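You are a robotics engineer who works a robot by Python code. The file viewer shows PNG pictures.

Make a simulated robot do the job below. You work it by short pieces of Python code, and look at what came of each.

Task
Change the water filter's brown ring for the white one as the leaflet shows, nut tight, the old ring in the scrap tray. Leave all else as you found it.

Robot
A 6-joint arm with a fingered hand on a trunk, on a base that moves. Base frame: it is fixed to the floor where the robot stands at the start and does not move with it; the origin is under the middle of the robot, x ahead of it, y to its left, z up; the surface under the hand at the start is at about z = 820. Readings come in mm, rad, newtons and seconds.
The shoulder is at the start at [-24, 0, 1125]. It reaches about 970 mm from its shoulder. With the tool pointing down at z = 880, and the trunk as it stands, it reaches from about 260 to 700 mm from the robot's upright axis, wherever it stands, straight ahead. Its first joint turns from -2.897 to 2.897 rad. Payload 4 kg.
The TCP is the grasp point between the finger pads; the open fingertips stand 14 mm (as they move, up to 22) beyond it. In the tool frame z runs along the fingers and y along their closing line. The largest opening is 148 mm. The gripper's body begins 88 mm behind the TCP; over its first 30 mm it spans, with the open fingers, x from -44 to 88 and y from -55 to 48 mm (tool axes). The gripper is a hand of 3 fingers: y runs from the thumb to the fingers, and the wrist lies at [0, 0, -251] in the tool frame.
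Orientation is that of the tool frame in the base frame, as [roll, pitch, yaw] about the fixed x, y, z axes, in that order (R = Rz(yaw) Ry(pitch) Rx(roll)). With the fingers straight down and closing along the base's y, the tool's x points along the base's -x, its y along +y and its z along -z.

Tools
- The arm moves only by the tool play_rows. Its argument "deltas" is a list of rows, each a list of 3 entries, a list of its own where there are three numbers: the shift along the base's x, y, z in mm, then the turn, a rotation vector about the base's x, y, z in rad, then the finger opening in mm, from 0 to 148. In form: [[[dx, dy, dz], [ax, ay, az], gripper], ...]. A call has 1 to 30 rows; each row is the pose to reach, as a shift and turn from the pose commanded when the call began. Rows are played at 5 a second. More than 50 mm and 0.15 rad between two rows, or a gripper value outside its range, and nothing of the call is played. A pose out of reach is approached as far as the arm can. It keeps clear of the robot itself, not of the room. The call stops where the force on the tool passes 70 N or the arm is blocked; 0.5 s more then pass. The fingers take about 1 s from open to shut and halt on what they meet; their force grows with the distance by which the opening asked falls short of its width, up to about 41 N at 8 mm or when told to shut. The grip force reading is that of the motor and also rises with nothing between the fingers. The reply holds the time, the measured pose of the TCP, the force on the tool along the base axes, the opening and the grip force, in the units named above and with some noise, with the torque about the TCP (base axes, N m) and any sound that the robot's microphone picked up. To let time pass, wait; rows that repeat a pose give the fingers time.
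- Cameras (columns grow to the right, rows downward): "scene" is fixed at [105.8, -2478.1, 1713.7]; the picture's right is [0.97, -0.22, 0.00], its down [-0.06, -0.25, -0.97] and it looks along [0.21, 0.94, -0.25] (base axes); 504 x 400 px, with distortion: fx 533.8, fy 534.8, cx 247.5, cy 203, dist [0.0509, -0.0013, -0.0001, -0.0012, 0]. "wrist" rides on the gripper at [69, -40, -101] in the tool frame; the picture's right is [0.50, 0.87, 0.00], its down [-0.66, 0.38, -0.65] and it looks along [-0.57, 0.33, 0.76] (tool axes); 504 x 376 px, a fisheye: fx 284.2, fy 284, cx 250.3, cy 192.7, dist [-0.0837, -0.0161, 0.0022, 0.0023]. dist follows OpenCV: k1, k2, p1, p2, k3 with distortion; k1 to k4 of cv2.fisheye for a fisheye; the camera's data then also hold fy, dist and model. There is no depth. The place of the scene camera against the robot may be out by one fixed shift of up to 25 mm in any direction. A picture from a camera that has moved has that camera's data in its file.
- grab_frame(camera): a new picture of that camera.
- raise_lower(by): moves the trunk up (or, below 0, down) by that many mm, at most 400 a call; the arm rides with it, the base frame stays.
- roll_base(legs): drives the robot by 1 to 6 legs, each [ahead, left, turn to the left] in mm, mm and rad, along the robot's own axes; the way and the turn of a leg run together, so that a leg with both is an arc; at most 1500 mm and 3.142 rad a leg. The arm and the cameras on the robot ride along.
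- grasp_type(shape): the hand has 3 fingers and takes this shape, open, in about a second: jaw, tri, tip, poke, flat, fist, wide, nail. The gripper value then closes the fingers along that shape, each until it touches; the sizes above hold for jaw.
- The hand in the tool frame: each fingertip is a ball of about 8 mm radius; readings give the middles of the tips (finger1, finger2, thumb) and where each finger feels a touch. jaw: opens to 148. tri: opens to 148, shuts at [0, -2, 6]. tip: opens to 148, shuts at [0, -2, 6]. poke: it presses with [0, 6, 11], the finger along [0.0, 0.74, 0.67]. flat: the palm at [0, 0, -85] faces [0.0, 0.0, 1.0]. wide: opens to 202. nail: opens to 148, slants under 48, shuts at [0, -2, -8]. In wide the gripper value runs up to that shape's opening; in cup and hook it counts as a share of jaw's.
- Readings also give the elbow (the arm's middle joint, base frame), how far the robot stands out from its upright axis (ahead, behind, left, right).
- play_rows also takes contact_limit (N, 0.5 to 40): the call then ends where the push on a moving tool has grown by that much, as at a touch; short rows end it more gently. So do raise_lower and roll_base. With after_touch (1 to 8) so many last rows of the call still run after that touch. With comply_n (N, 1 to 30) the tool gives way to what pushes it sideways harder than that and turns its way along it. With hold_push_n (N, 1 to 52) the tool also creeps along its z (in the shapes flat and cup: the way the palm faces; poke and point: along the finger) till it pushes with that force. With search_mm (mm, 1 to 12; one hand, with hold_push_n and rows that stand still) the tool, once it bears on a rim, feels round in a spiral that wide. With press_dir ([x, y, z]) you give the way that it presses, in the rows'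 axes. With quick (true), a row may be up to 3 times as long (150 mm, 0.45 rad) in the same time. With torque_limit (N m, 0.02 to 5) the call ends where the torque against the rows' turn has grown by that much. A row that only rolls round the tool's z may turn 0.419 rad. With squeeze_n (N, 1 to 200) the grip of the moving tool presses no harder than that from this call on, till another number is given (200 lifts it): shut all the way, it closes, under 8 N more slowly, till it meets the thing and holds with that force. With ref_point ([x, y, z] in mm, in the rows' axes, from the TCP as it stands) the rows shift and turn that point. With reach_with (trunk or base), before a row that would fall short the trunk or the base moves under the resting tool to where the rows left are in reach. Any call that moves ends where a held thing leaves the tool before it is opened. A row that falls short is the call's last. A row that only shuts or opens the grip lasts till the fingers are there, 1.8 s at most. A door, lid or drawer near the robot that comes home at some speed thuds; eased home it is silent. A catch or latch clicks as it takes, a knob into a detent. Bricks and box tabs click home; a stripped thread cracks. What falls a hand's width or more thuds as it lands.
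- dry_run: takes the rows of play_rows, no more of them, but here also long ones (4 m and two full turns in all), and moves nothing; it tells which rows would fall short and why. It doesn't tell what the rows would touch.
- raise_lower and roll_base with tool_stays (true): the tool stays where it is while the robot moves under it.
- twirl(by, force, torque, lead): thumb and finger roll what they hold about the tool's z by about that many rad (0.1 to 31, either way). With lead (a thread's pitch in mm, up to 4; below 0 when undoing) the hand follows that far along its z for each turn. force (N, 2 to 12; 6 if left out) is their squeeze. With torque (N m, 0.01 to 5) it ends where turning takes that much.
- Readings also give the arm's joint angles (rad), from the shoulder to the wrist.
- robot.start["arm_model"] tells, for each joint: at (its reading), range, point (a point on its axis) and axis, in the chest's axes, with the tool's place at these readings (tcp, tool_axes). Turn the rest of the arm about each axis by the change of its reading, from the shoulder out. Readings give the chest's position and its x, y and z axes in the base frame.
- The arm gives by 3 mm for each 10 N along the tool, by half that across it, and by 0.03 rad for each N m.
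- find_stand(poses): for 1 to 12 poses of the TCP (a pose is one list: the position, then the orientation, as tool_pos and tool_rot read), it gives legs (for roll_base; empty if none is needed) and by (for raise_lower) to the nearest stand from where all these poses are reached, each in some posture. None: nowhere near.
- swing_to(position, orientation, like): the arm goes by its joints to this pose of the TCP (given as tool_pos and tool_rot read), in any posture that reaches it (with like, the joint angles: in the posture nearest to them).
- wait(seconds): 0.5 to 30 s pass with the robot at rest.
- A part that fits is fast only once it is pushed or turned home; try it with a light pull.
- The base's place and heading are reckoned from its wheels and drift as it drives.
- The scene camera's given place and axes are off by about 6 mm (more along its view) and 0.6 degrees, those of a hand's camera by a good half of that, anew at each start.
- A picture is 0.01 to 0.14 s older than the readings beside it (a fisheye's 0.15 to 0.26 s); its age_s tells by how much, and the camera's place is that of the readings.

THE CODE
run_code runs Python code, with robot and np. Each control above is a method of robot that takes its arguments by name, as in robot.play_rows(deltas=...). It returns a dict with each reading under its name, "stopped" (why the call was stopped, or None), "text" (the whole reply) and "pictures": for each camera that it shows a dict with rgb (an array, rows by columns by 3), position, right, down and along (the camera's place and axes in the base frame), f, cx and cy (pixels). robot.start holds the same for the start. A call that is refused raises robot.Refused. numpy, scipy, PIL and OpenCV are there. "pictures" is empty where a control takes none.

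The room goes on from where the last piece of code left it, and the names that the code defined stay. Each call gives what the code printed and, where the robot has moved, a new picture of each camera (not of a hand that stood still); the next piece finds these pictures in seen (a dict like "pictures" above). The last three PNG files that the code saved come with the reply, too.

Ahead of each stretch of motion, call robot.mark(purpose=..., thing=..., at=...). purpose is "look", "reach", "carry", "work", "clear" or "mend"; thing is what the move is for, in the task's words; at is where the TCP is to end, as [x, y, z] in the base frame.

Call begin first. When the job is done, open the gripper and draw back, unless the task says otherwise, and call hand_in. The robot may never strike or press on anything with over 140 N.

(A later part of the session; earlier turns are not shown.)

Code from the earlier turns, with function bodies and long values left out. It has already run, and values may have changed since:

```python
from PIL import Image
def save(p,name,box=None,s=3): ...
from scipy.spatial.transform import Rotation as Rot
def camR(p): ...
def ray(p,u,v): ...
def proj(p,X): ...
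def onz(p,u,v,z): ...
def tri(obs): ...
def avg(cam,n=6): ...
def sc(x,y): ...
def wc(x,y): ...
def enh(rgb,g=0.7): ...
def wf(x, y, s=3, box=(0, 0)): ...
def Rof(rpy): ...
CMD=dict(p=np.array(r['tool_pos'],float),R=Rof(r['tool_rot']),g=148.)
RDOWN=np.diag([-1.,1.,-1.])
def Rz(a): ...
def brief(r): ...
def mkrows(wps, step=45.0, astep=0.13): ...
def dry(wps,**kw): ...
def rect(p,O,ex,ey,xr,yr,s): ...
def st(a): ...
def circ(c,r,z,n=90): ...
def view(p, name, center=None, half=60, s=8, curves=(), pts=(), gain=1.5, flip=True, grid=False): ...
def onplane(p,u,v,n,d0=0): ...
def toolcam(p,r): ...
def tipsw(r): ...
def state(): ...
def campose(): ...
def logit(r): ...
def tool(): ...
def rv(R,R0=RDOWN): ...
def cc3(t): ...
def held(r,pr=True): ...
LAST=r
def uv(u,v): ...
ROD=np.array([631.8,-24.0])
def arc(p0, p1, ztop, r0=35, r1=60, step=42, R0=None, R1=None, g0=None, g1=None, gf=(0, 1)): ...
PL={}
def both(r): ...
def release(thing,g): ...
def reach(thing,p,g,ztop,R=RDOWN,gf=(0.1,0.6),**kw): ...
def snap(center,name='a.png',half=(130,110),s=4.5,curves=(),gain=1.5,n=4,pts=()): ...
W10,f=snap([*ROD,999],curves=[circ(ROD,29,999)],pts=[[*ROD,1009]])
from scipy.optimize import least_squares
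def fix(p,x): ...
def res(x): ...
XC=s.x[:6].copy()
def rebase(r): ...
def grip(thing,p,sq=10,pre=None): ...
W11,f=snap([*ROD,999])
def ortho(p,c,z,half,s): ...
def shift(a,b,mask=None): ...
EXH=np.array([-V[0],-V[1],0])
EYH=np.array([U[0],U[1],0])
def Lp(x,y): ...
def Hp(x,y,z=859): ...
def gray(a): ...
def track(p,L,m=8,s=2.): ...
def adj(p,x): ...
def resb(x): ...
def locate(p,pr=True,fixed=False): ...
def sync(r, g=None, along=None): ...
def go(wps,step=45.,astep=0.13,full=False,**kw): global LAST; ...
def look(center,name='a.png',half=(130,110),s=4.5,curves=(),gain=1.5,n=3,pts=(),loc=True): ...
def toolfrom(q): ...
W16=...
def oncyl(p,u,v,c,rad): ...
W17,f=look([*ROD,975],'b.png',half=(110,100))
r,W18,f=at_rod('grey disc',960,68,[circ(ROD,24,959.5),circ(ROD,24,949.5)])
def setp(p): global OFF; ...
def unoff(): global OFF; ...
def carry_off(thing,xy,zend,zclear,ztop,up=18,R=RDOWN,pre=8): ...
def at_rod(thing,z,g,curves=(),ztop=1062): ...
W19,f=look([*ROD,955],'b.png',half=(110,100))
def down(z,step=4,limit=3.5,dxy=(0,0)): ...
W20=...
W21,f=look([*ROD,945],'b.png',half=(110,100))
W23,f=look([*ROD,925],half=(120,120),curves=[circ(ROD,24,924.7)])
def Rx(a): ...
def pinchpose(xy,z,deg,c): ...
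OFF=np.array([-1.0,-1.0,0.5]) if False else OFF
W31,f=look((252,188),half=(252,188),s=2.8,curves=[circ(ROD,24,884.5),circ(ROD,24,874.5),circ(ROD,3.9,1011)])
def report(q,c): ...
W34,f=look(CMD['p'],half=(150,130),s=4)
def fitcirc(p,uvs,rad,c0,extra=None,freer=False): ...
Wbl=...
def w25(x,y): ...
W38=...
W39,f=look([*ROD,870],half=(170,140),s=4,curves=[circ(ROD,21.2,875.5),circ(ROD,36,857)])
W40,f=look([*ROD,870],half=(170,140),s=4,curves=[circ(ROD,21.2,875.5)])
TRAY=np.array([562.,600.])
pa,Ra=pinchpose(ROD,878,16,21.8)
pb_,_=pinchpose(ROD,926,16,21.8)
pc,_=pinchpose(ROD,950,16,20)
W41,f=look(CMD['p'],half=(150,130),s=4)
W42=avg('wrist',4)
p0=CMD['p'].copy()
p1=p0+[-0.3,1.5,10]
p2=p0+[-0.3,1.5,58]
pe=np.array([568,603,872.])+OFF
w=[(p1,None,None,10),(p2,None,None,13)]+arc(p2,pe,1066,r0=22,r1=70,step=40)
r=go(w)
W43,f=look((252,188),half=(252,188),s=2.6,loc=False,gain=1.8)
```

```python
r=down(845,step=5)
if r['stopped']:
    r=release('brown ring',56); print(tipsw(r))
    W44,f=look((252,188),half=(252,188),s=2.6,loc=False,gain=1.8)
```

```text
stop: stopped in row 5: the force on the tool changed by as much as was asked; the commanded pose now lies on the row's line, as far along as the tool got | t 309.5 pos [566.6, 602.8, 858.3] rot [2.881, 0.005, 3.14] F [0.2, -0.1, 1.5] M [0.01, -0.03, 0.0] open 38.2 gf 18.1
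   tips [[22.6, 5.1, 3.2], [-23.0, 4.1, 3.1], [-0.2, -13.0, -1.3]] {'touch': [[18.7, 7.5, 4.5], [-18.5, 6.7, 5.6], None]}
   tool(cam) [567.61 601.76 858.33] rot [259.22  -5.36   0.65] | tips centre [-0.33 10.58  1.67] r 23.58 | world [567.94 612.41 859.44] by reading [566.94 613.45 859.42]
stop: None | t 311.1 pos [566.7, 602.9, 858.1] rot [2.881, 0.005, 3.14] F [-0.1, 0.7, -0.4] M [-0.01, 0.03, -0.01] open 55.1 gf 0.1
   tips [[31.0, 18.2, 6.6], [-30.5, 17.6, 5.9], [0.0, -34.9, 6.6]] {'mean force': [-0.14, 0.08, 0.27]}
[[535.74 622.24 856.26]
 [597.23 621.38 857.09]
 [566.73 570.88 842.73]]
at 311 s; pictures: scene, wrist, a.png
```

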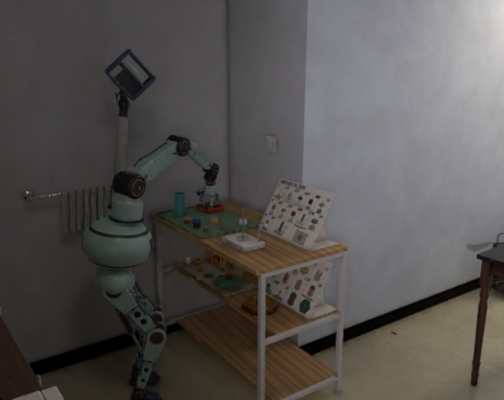

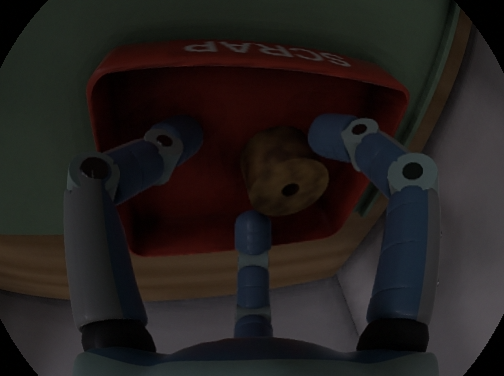

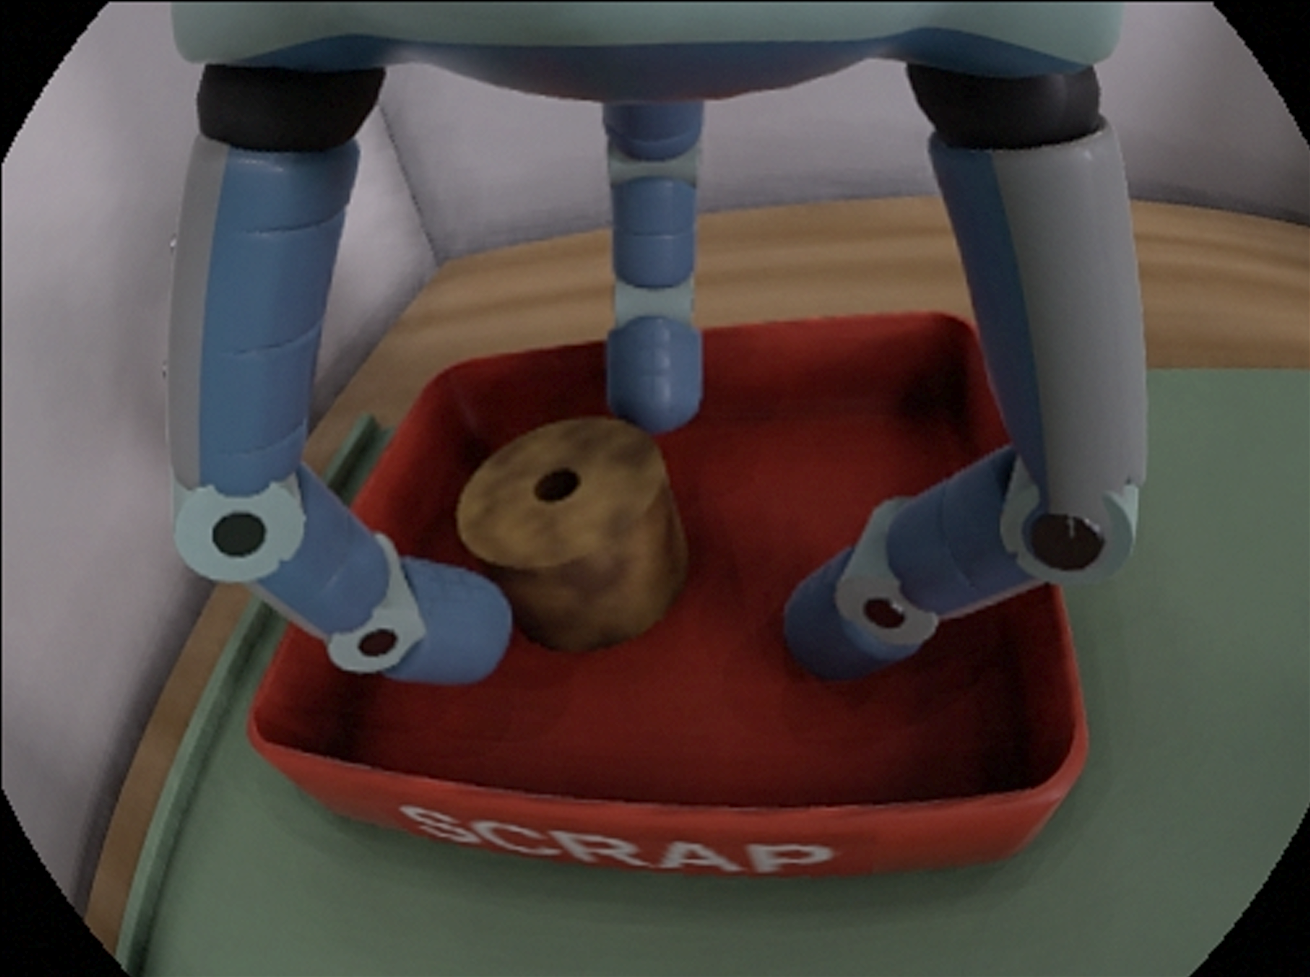

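```python
from scipy.ndimage import map_coordinates, gaussian_filter
def cylpts(p,x,rad,h,n=72,side=True):
    # x: top centre and two tilts; gives model points on the top rim, the near bottom rim and both flanks
    Rm=Rot.from_rotvec([x[3],x[4],0]).as_matrix(); c=np.array(x[:3]); a=np.linspace(0,2*np.pi,n,endpoint=False)
    e=np.stack([np.cos(a),np.sin(a),0*a],1)@Rm.T; t=np.stack([-np.sin(a),np.cos(a),0*a],1)@Rm.T; ax=Rm[:,2]
    P=[c+rad*e]; T=[t]; K=[np.zeros(n)]
    if side:
        P.append(c+rad*e-h*ax); T.append(t); K.append(np.ones(n))
        v=Rm.T@(p['position']-c); az=np.arctan2(v[1],v[0]); da=np.arccos(rad/np.hypot(v[0],v[1]))
        for sg in(1,-1):
            ee=Rm@[np.cos(az+sg*da),np.sin(az+sg*da),0]; zs=np.linspace(0.1,0.9,12)[:,None]*h
            P.append(c+rad*ee-zs*ax); T.append(np.tile(ax,(12,1))); K.append(np.full(12,2))
    P,T,K=np.vstack(P),np.vstack(T),np.concatenate(K)
    vis=np.ones(len(P),bool)
    if side: vis[n:2*n]=((p['position']-P[n:2*n])*e).sum(1)>0
    return P,T,K,vis
def fitcyl(p,c0,rad,h,tilt0=(0,0),tiltsd=0.004,zsd=5,side=True,hole=4.7,name=None,freerad=False,w0=6,half=(75,75),s=7,gain=1.7,fingers=True):
    im=[gaussian_filter(np.log(p['rgb'][...,k].astype(float)+12),0.6) for k in range(3)]
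    x=np.array([*c0,*tilt0,rad,h,hole or 4.7],float); x0=x.copy()
    def model(x):
        P,T,K,vis=cylpts(p,x,x[5],x[6],side=side)
        if hole:
            P2,T2,K2,v2=cylpts(p,x,x[7],0,n=24,side=False); P=np.vstack([P,P2]);T=np.vstack([T,T2]);K=np.r_[K,K2+3];vis=np.r_[vis,v2]
        return P,T,K,vis
    for w in (w0,3,2,1.5):
        P,T,K,vis=model(x); u=proj(p,P); t=proj(p,P+T*0.1)-u; t/=np.linalg.norm(t,axis=1)[:,None]; nrm=np.stack([t[:,1],-t[:,0]],1)
        ss=np.arange(-w-1,w+1.01,0.125); S=u[:,None,:]+ss[None,:,None]*nrm[:,None,:]
        prof=np.stack([np.mean([map_coordinates(im[k],[(S[...,1]+q*t[:,None,1]),(S[...,0]+q*t[:,None,0])],order=1,mode='nearest') for q in(-1,0,1)],0) for k in range(3)],-1)
        lin=np.exp(prof); g=np.linalg.norm(lin[:,8:]-lin[:,:-8],axis=2); sm=ss[4:-4]
        j=g.argmax(1); gm=g.max(1); ok=vis&(gm>3.0)&(j>0)&(j<len(sm)-1)
        d=np.array([ (lambda ww:(ww*sm).sum()/ww.sum())(np.maximum(gi-0.6*gi.max(),0)*(np.abs(sm-sm[ji])<1.5)+1e-12) for gi,ji in zip(g,j)])
        if fingers:
            for q in(0,-1):
                c_=lin[:,q]-12; ok&=~((c_[:,2]>1.28*c_[:,0])&(c_[:,1]>1.12*c_[:,0])&(c_[:,2]>1.08*c_[:,1])&(c_[:,2]<1.75*c_[:,1]))
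        E=u+d[:,None]*nrm; wt=np.minimum(1,gm/12)
        def res(x):
            e=((proj(p,model(x)[0])-E)*nrm).sum(1)*wt/0.3
            return np.r_[e[ok],(x[3:5]-x0[3:5])/tiltsd,(x[2]-x0[2])/zsd,(x[5]-x0[5])/(2 if freerad else 0.005),(x[6]-x0[6])/2,(x[7]-x0[7])/0.3]
        sol=least_squares(res,x,loss='cauchy',f_scale=1.0 if w<3 else 3.0,x_scale=[1,1,1,.01,.01,.3,1,.3]); x=sol.x
    e=sol.fun[:ok.sum()]*0.3
    print('   fit top',x[:3],'tilt deg',np.degrees(x[3:5]),'r %.2f h %.1f hole %.2f'%tuple(x[5:8]),'n',int(ok.sum()),'inl',int((abs(e)<0.5).sum()),'med %.2f'%np.median(abs(e)))
    if name:
        P,T,K,vis=model(x); cs=[np.vstack([P[:72],P[:1]])]
        if hole: cs.append(np.vstack([P[-24:],P[-24:-23]]))
        view(p,name,x[:3]-[0,0,min(h,40)/2],half,s,curves=cs,gain=gain,pts=list(P[(K>0)&(K<3)&vis][::3]))
    return x
for nm,q,z,rad,h in[('red',W17,982.5,21.2,22.5),('red open',W16,982.5,21.2,22.5),('g7',W19,959.8,24,9.5),('g7 open',W18,959.8,24,9.5),('yel',W21,950.3,21.2,25),('yel open',W20,950.3,21.2,25),('g5',W23,925,24,9.5),('cap',locate(W10),999,29.2,15),('cap',locate(W11),999,29.2,15)]:
    print(nm); fitcyl(q,[*ROD,z],rad,h,hole=None,side=False,name='a.png' if nm=='yel' else ('b.png' if nm=='g7' else None))
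```

```text
locate: n 20 corr [ 0.4  -0.01 -0.07 -0.13  0.35  1.35] rms 0.01 age 0.202
   locate: n 20 corr [ 1.26  0.65 -0.89 -0.06 -2.11 -1.1 ] rms 0.07 age 0.201
red
   fit top [631.82 -23.79 982.26] tilt deg [0.19 0.15] r 21.20 h 22.5 hole 4.70 n 60 inl 56 med 0.10
red open
   fit top [631.58 -23.84 981.93] tilt deg [0.15 0.09] r 21.20 h 22.5 hole 4.70 n 61 inl 59 med 0.10
g7
   fit top [631.   -24.06 961.53] tilt deg [ 0.47 -0.07] r 24.00 h 9.5 hole 4.70 n 45 inl 44 med 0.04
g7 open
   fit top [631.18 -24.03 961.26] tilt deg [0.06 0.05] r 24.00 h 9.5 hole 4.70 n 60 inl 58 med 0.07
yel
   fit top [631.67 -23.77 951.42] tilt deg [ 0.12 -0.01] r 21.20 h 25.0 hole 4.70 n 59 inl 57 med 0.08
yel open
   fit top [631.66 -23.73 951.26] tilt deg [0.04 0.07] r 21.20 h 25.0 hole 4.70 n 61 inl 60 med 0.09
g5
   fit top [631.06 -24.3  926.38] tilt deg [0.24 0.2 ] r 24.00 h 9.5 hole 4.70 n 57 inl 47 med 0.10
cap
   fit top [631.48 -23.98 998.48] tilt deg [ 0.06 -0.03] r 29.20 h 15.0 hole 4.70 n 61 inl 58 med 0.08
cap
   fit top [631.95 -24.19 998.72] tilt deg [-0.02  0.01] r 29.20 h 15.0 hole 4.70 n 49 inl 46 med 0.06
at 311 s; pictures: b.png, a.png
```

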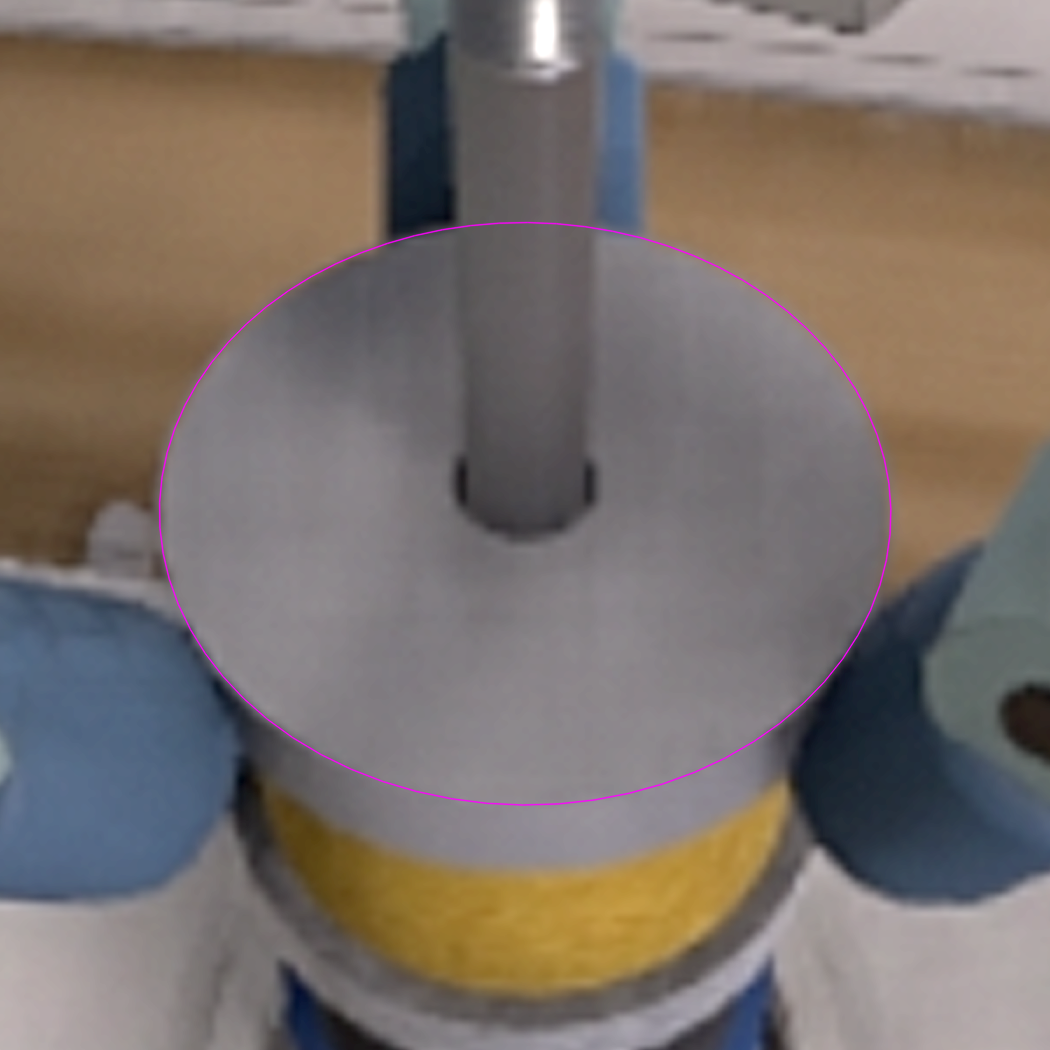

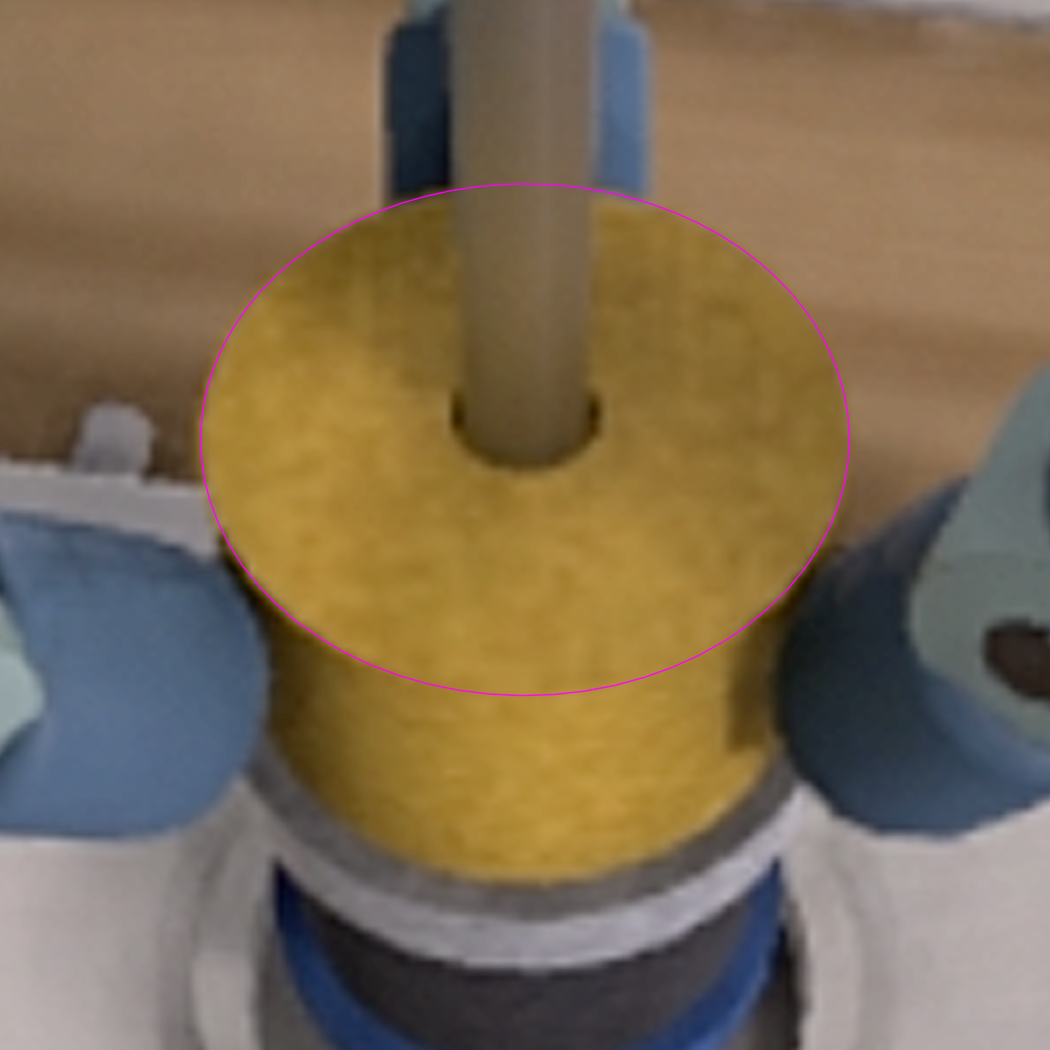

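```python
ROD=np.array([631.7,-23.85])
WH=np.array([700.7,293.2])
pT,RT=pinchpose(WH,866,15,13.5)
r=reach('white ring',pT,62,925,R=RT,r0=35,r1=35,gf=(0.3,0.7))
r=LAST
W45=fix(avg('wrist',4),XC)
xw=fitcyl(W45,[*WH,854.5],21.2,26,name='a.png',zsd=3,w0=9)
p,R=toolfrom(W45); print(p,both(r)[0],CMD['p'],'ring top in tool',R.T@(xw[:3]-p))
```

```text
stop: None | t 314.1 pos [698.4, 276.9, 866.6] rot [2.881, 0.005, 3.141] F [-1.2, -0.5, -0.5] M [-0.03, -0.02, 0.06] open 61.0 gf 0.0
   tips [[33.6, 19.2, 5.8], [-33.2, 19.8, 5.7], [-0.8, -39.1, 5.9]] {}
   tool(cam) [698.47 277.46 865.81] rot [259.37  -4.73   0.34] | tips centre [ 0.02 -0.29  5.8 ] r 38.82 | world [698.47 278.67 860.13] by reading [698.41 278.12 860.92]
   fit top [697.51 296.38 854.5 ] tilt deg [0. 0.] r 21.20 h 26.0 hole 4.70 n 1 inl 1 med 0.00
[698.47 277.46 865.81] [698.43 277.18 866.2 ] [700.7  278.74 867.82] ring top in tool [ 1.01 15.39 15.78]
at 314 s; pictures: scene, wrist, a.png
```

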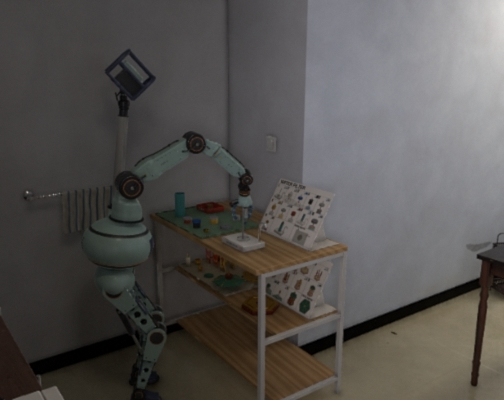

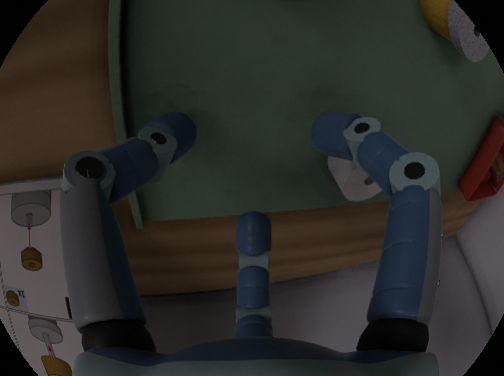

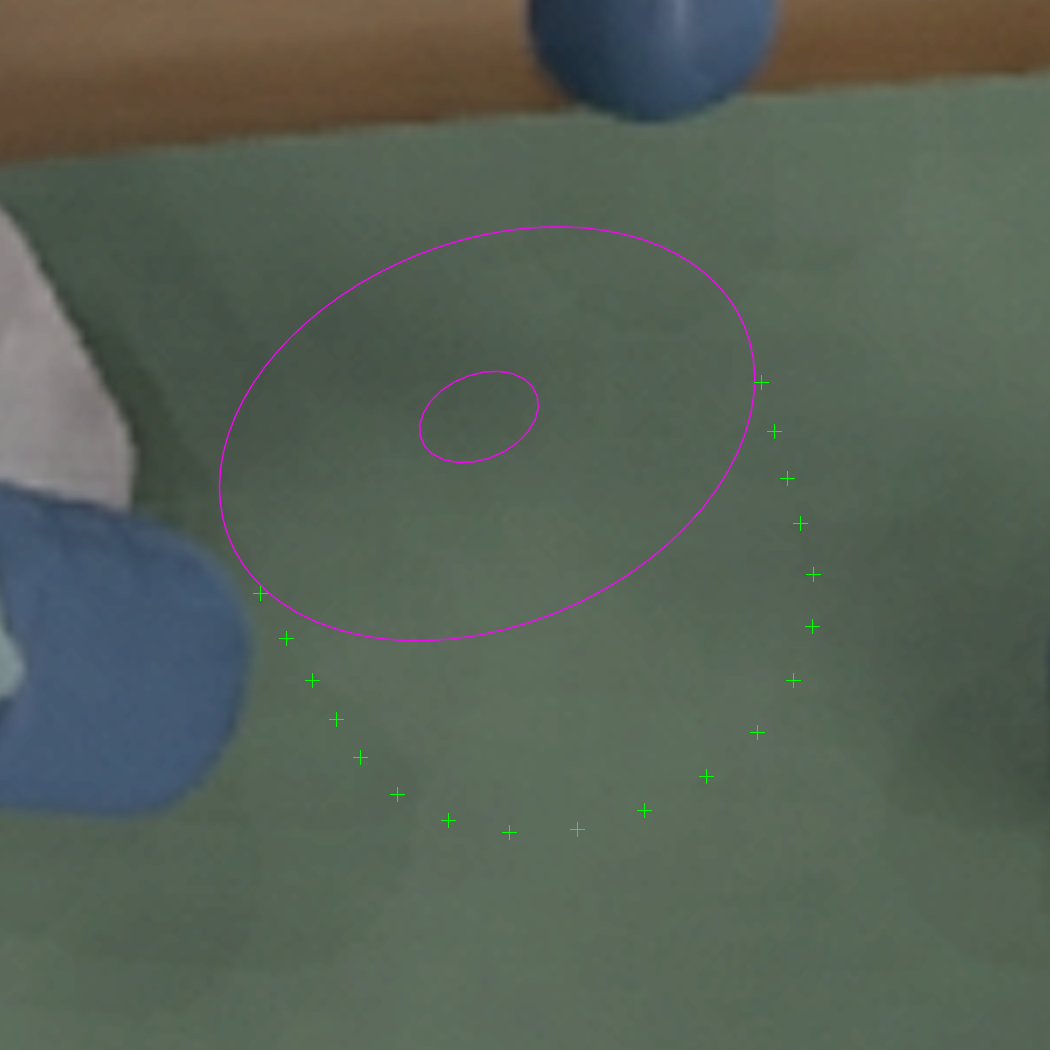

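```python
print('now',onz(W45,369,181,854.5),W45['position'])
fa=view(W45,'a.png',(252,188),(252,188),2.8,gain=2,pts=[[*WH,854.5],[*PL['cap'],844],[791,247,829.6],[*PL['yellow'],863]])
fb=view(Wbl,'b.png',(200,280),(120,70),5,gain=2,pts=[[*WH,854.5],[*PL['cap'],844]])
fc=view(W42 if False else W41,'c.png',(420,160),(84,100),6,gain=2,pts=[[*WH,854.5],[*PL['cap'],844]])
```

```text
now [683.55 366.55 854.5 ] [628.56 210.24 956.6 ]
at 314 s; pictures: a.png, b.png, c.png
```

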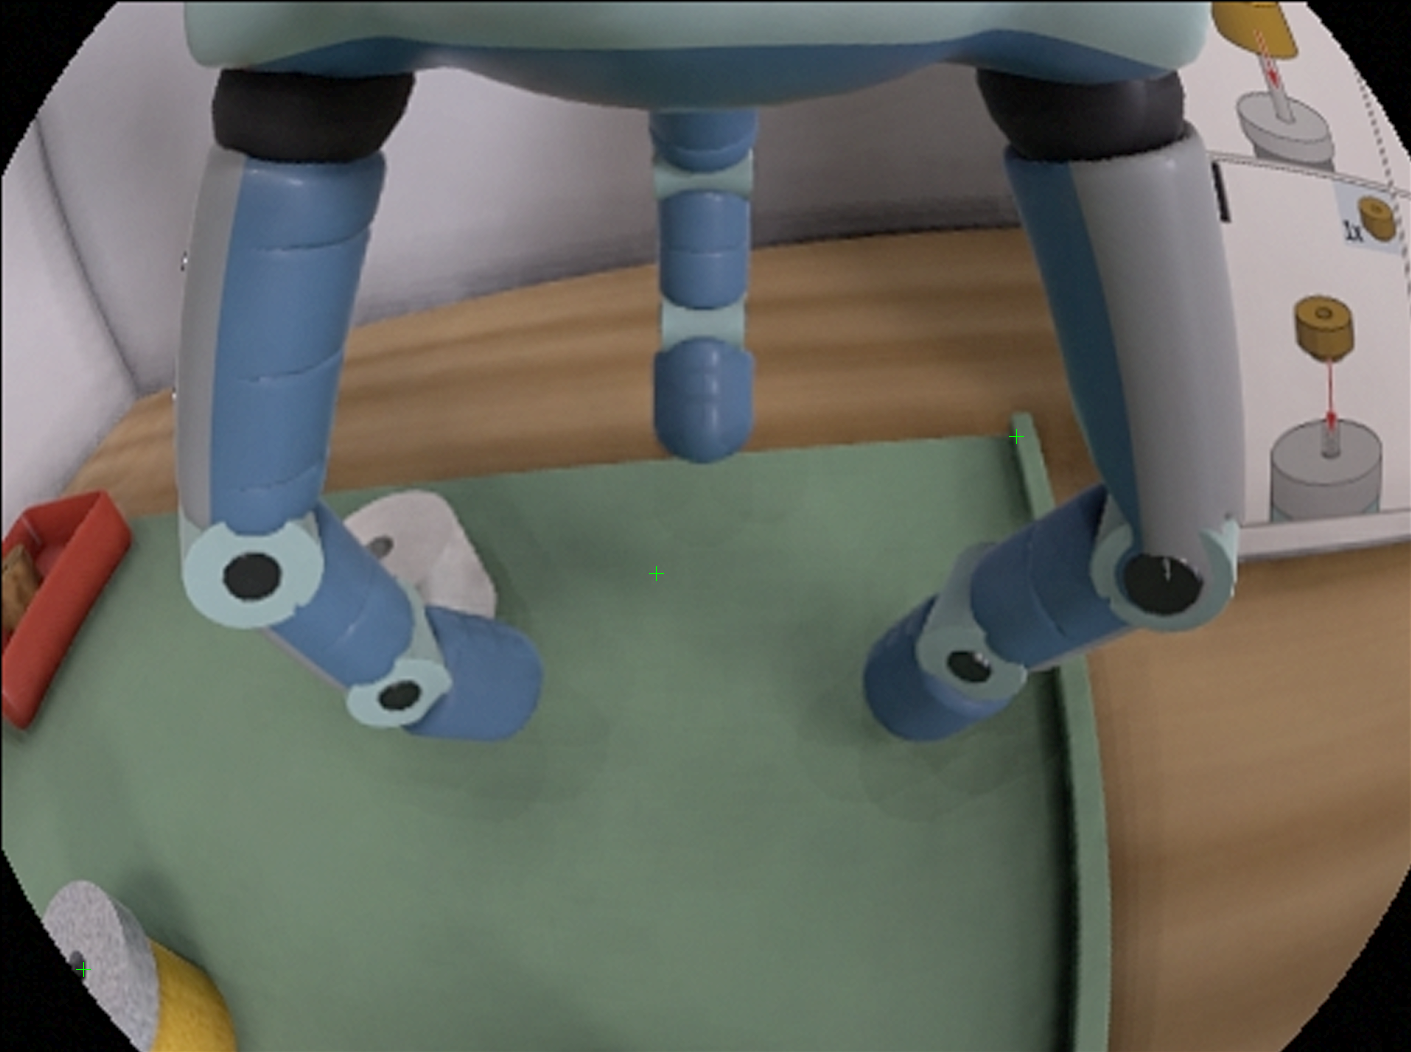

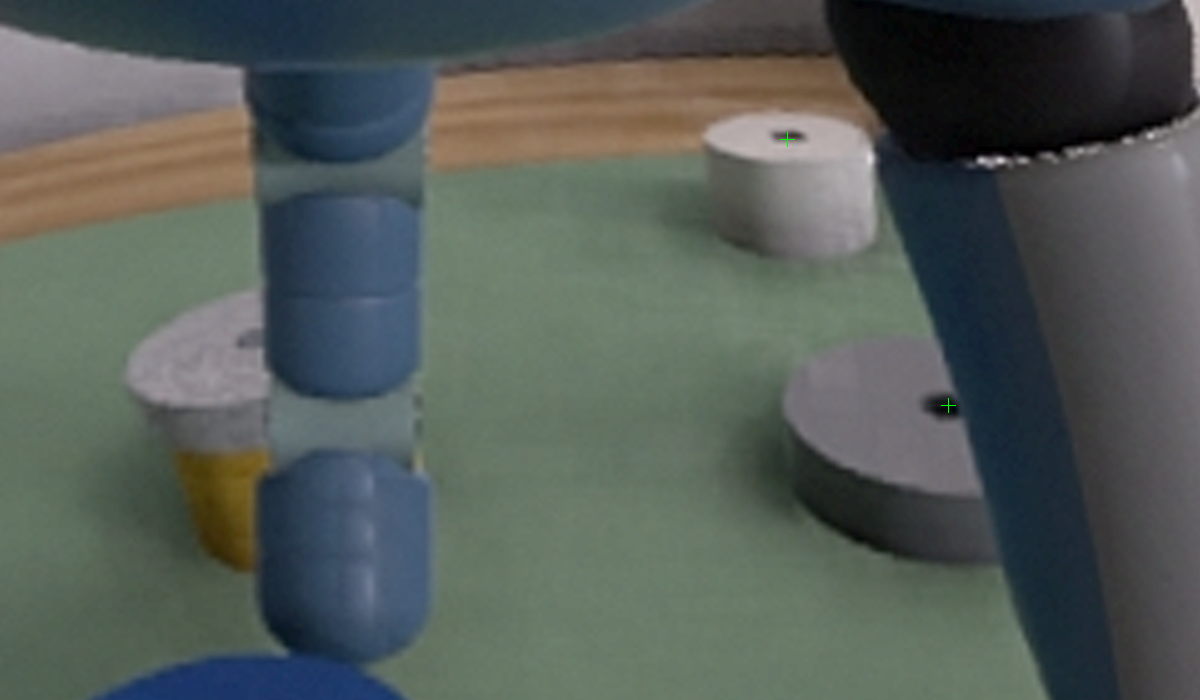

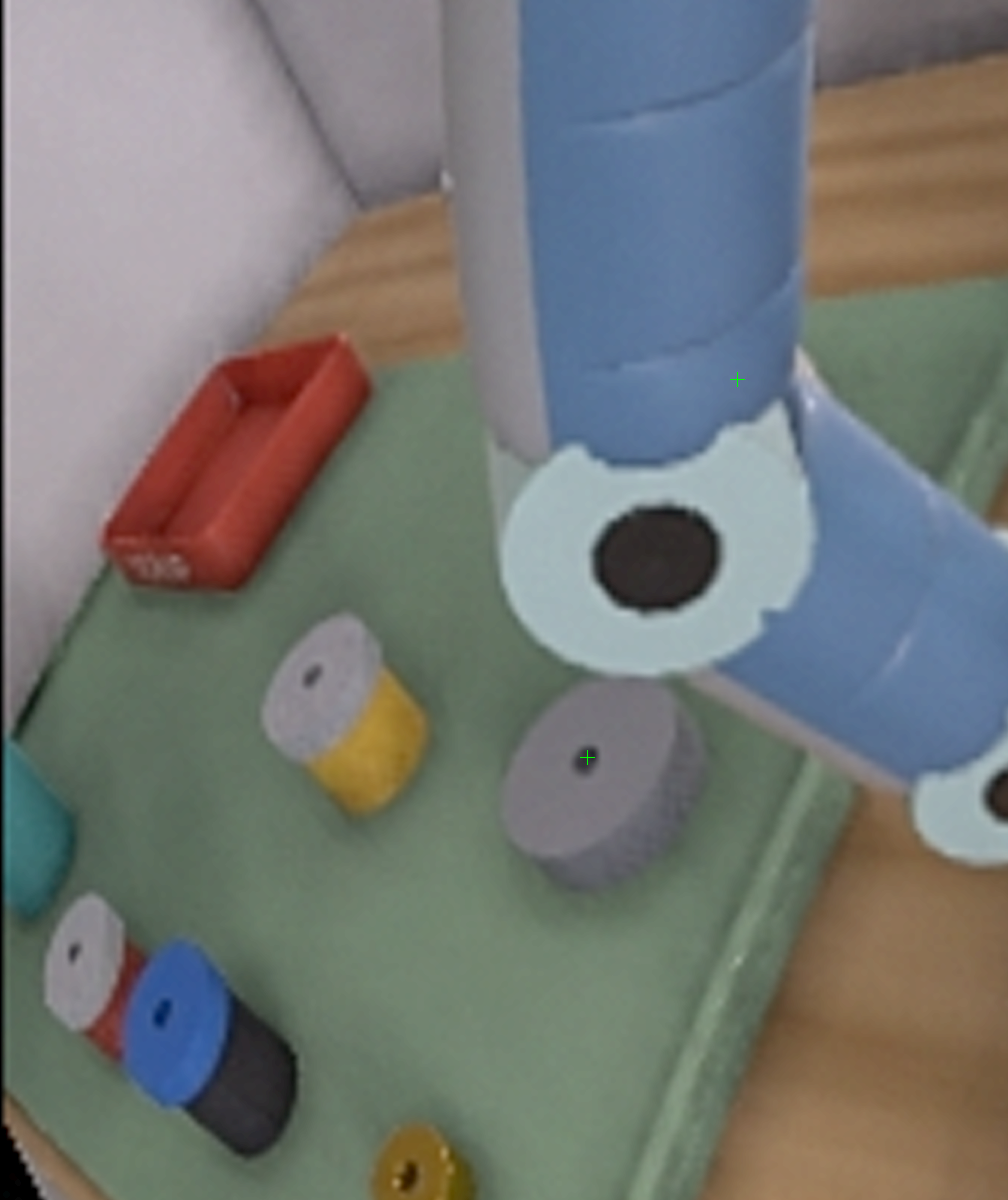

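```python
print(LAST['text'])
w=arc(np.array([568,603,858.3]),pT,925,r0=35,r1=35,R0=RT,R1=RT,g0=56,g1=62)
for q in w: print(q[0], 'thumb',q[0]+RT@[0,-38,6])
ims=[]
for q in (W31,W34,W38,W39,W40,W41,W43,W44):
    try:
        view(q,'t.png',[695,320,845],(45,40),4,gain=2,pts=[[*WH,854.5],[683.5,366.5,854.5]]); ims.append(np.array(Image.open('t.png')))
    except Exception as e: print(e)
Image.fromarray(np.vstack([np.hstack(ims[:4]),np.hstack(ims[4:8])])).save('a.png')
S4=avg('scene',10); view(S4,'b.png',[620,300,880],(50,35),12)
```

```text
time_s: 314.1
tool_pos: [698.4, 276.9, 866.6]
tool_rot: [2.881, 0.005, 3.141]
ft_force: [-1.2, -0.5, -0.5]
moment: [-0.03, -0.02, 0.06]
opening: 61.0
gripper_force: 0.0
shape: tip
fingertips: [[33.6, 19.2, 5.8], [-33.2, 19.8, 5.7], [-0.8, -39.1, 5.9]]
joint angles: [-0.215, 0.826, 0.0, 1.342, 0.314, 0.81, -1.581]
elbow: [424.1, 149.1, 1311.4]
joints allow a turn about the tool's z of: [4.538, -1.396]
trunk travel left (down, up): [-275.0, 42.0]
robot x, y, heading: [127.2, 89.4, -0.01]
stands out: [641.0, 278.0, 330.0, 260.0]
chest position: [69.5, 87.9, 1127.9]
chest axes: [[0.9912, -0.0084, -0.1322], [0.0085, 1.0, 0.0], [0.1322, -0.0011, 0.9912]]
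[568.   603.   873.82] thumb [568.   567.85 858.19]
[569.09 600.33 904.47] thumb [569.09 565.17 888.83]
[581.13 570.92 923.76] thumb [581.13 535.77 908.13]
[595.8  535.06 925.  ] thumb [595.8  499.91 909.37]
[610.5  499.14 925.  ] thumb [610.5  463.99 909.37]
[625.2  463.23 925.  ] thumb [625.2  428.08 909.37]
[639.9  427.32 925.  ] thumb [639.9  392.16 909.37]
[654.59 391.4  925.  ] thumb [654.59 356.25 909.37]
[669.29 355.49 925.  ] thumb [669.29 320.33 909.37]
[683.99 319.58 924.75] thumb [683.99 284.42 909.12]
[697.57 286.4  912.25] thumb [697.57 251.24 896.62]
[700.7  278.74 883.34] thumb [700.7  243.58 867.71]
[700.7  278.74 867.82] thumb [700.7  243.58 852.19]
at 314 s; pictures: t.png, a.png, b.png
```

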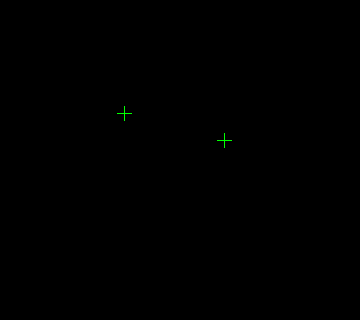

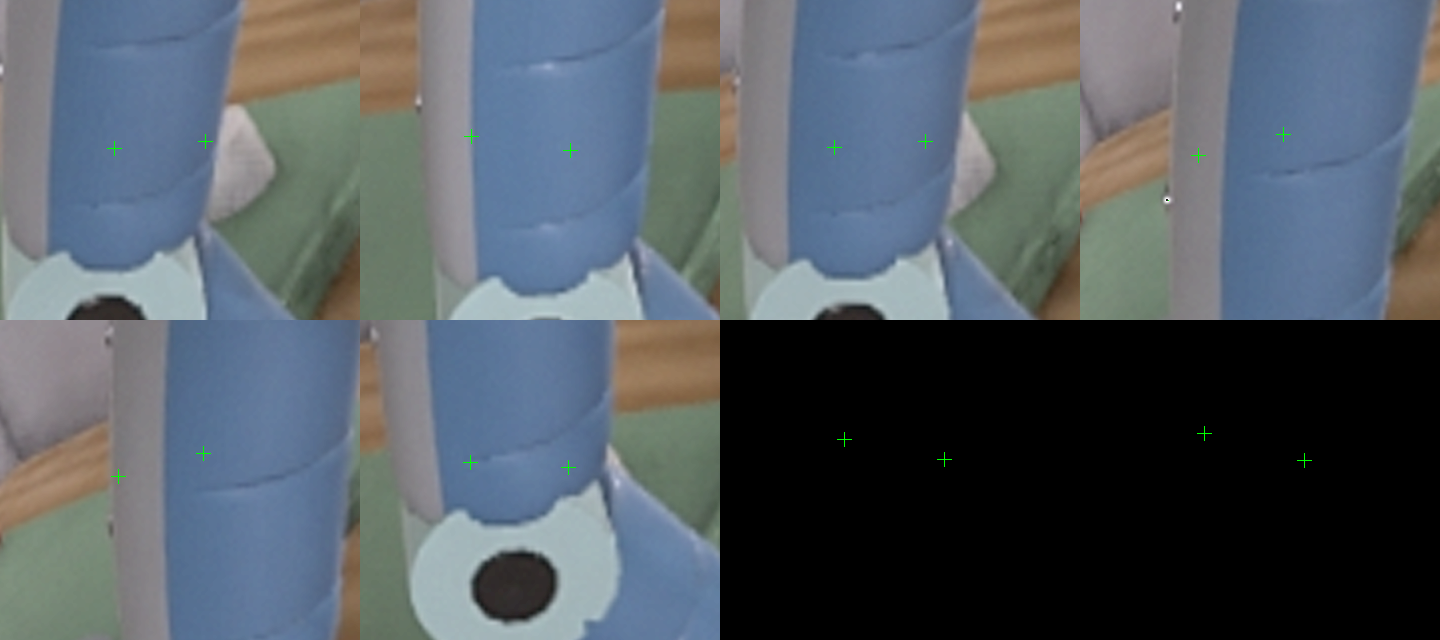

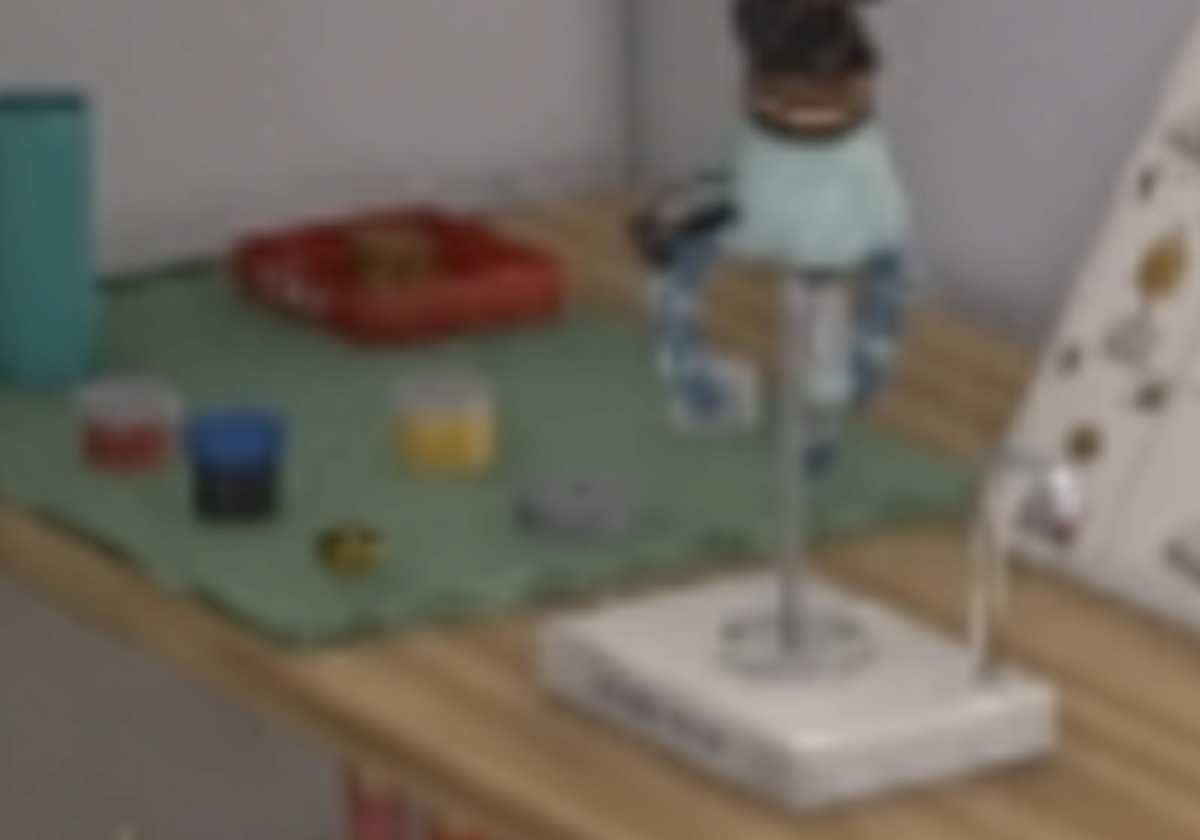

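```python
xw=fitcyl(W45,[683.5,366.5,854.5],21.2,26,name='b.png',zsd=0.7,w0=5,half=(50,50),s=8)
WH=xw[:2].copy()
pT,RT=pinchpose(WH,868,15,14)
robot.mark(purpose="mend",thing="white ring",at=[float(x) for x in pT])
p0=CMD['p'].copy(); d=pT-p0
r=go([(p0+d*0.12+[0,0,5],None,None),(p0+d*0.42+[0,0,7],None,None),(p0+d*0.75+[0,0,5],None,None),(p0+d*0.95+[0,0,1],None,None),(pT,None,None)]); held(r)
W46=fix(avg('wrist',4),XC)
xw=fitcyl(W46,[*WH,854.5],21.2,26,name='a.png',zsd=3,w0=9)
p,R=toolfrom(W46); print(p,both(r)[0],CMD['p'],'ring top in tool',R.T@(xw[:3]-p))
```

```text
fit top [682.43 365.98 854.54] tilt deg [0.66 0.07] r 21.20 h 26.1 hole 4.69 n 73 inl 68 med 0.09
stop: None | t 315.7 pos [680.6, 351.6, 869.4] rot [2.882, 0.005, 3.14] F [0.0, -0.3, -0.5] M [-0.02, 0.06, -0.02] open 61.0 gf 0.1
   tips [[33.6, 19.2, 5.8], [-33.2, 19.8, 5.7], [-0.8, -39.1, 5.9]] {}
   tool(cam) [680.13 351.23 868.27] rot [259.22  -4.05   0.01] | tips centre [ 0.02 -0.29  5.8 ] r 38.82 | world [680.13 352.44 862.59] by reading [680.61 352.81 863.72]
   fit top [679.6  376.67 853.65] tilt deg [0.2  0.02] r 21.20 h 26.4 hole 1.96 n 110 inl 103 med 0.07
[680.13 351.23 868.27] [680.36 351.42 868.83] [682.43 351.04 869.69] ring top in tool [ 0.6  20.84 20.65]
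at 316 s; pictures: scene, wrist, b.png, a.png
```

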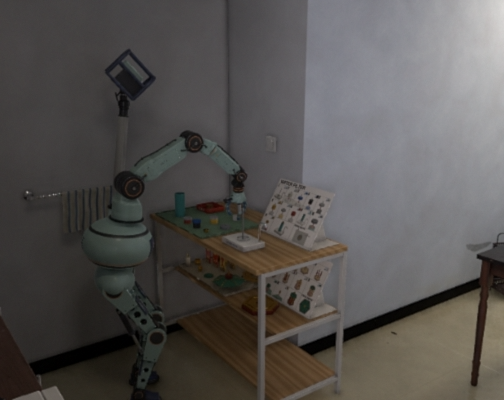

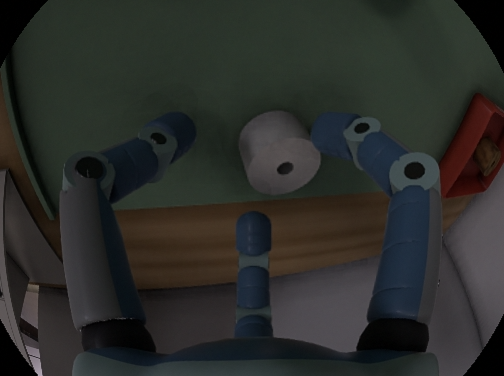

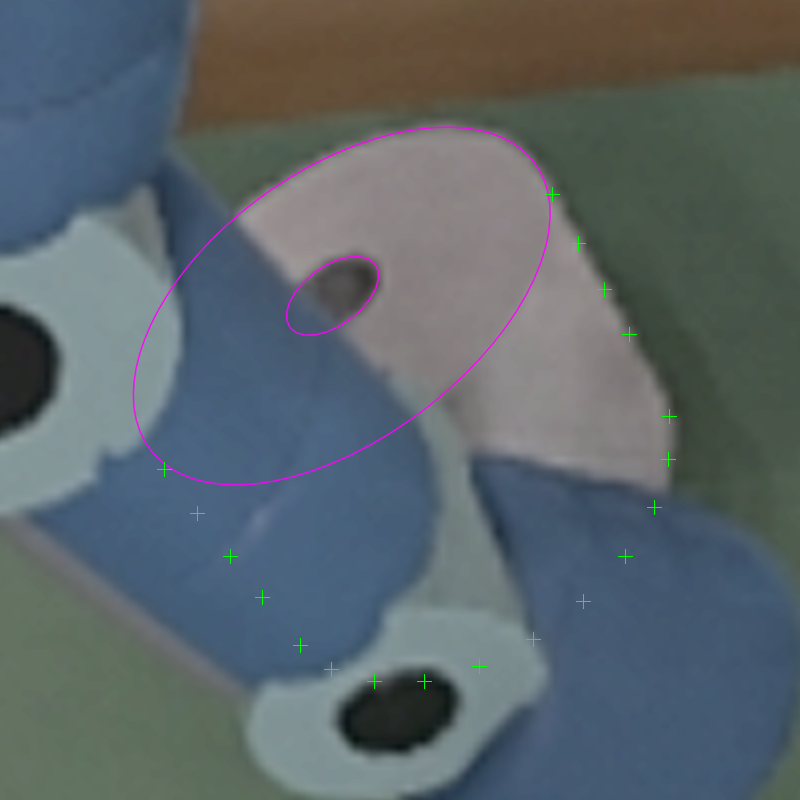

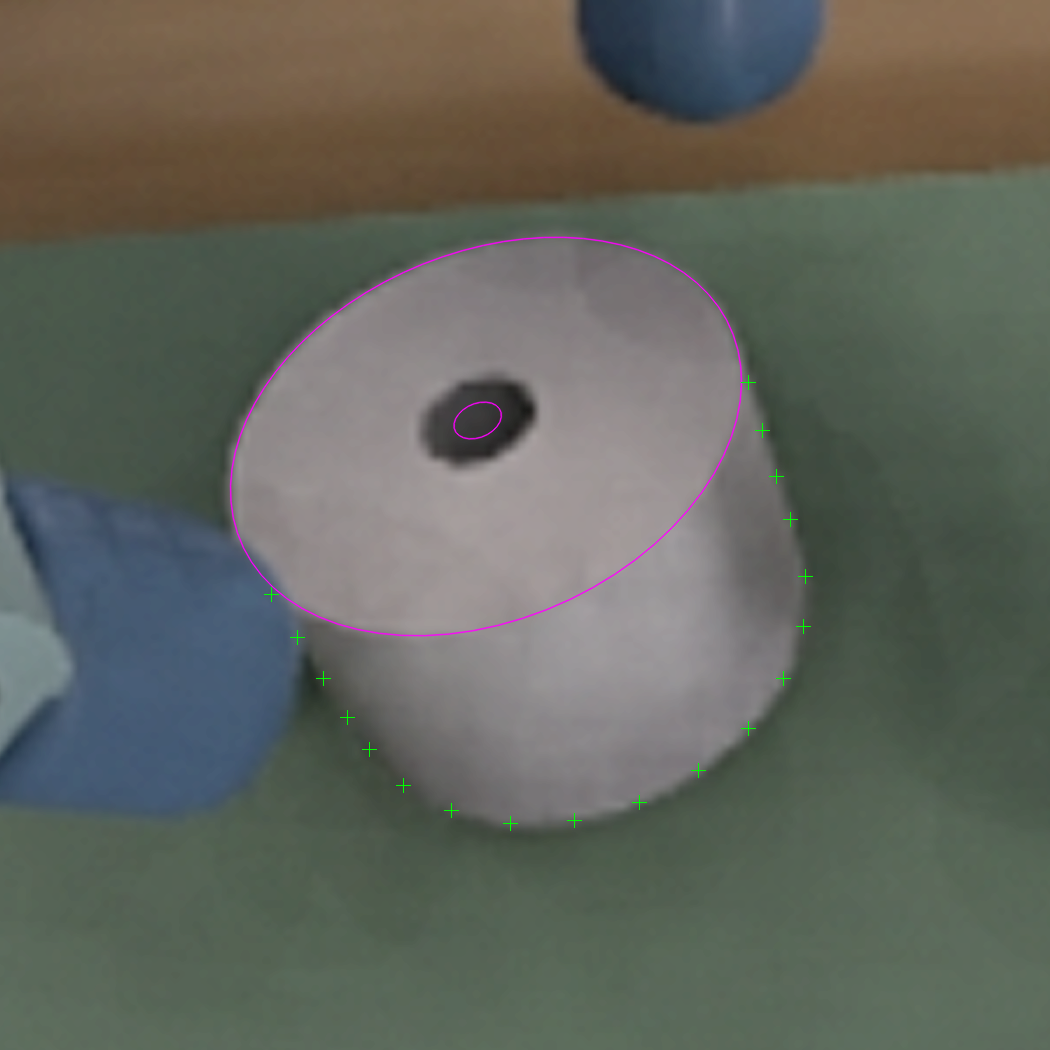

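```python
Lc=dict(X=onz(W45,252-(1020/2.8-252),188-(425/2.8-188),834),ex=EXH,ey=EYH,h=12,ref=W45)
o=track(W46,Lc,m=14); print(Lc['X'], None if o is None else onz(W46,*o,834))
Wn=fix(avg('wrist',3),XC); xw=fitcyl(Wn,xw[:3],21.2,26.4,zsd=3,w0=3)
```

```text
[790.08 245.68 834.  ] None
   fit top [679.63 376.7  853.59] tilt deg [0.25 0.  ] r 21.20 h 26.4 hole 4.71 n 129 inl 121 med 0.08
at 316 s; pictures: none, as the robot has not moved
```

```python
X=[790.5,246.5,832]
view(W45,'t.png',X,(30,30),8,gain=2,pts=[X]); a=np.array(Image.open('t.png'))
view(W46,'t.png',X,(30,30),8,gain=2,pts=[X]); b=np.array(Image.open('t.png'))
X=[546.2,521,856]
view(W45,'t.png',X,(30,30),8,gain=2,pts=[X,[648.4,563.5,858]]); c=np.array(Image.open('t.png'))
view(W46,'t.png',X,(30,30),8,gain=2,pts=[X,[648.4,563.5,858]]); d=np.array(Image.open('t.png'))
Image.fromarray(np.vstack([np.hstack([a,b]),np.hstack([c,d])])).save('t.png')
```

```text
at 316 s; pictures: t.png
```

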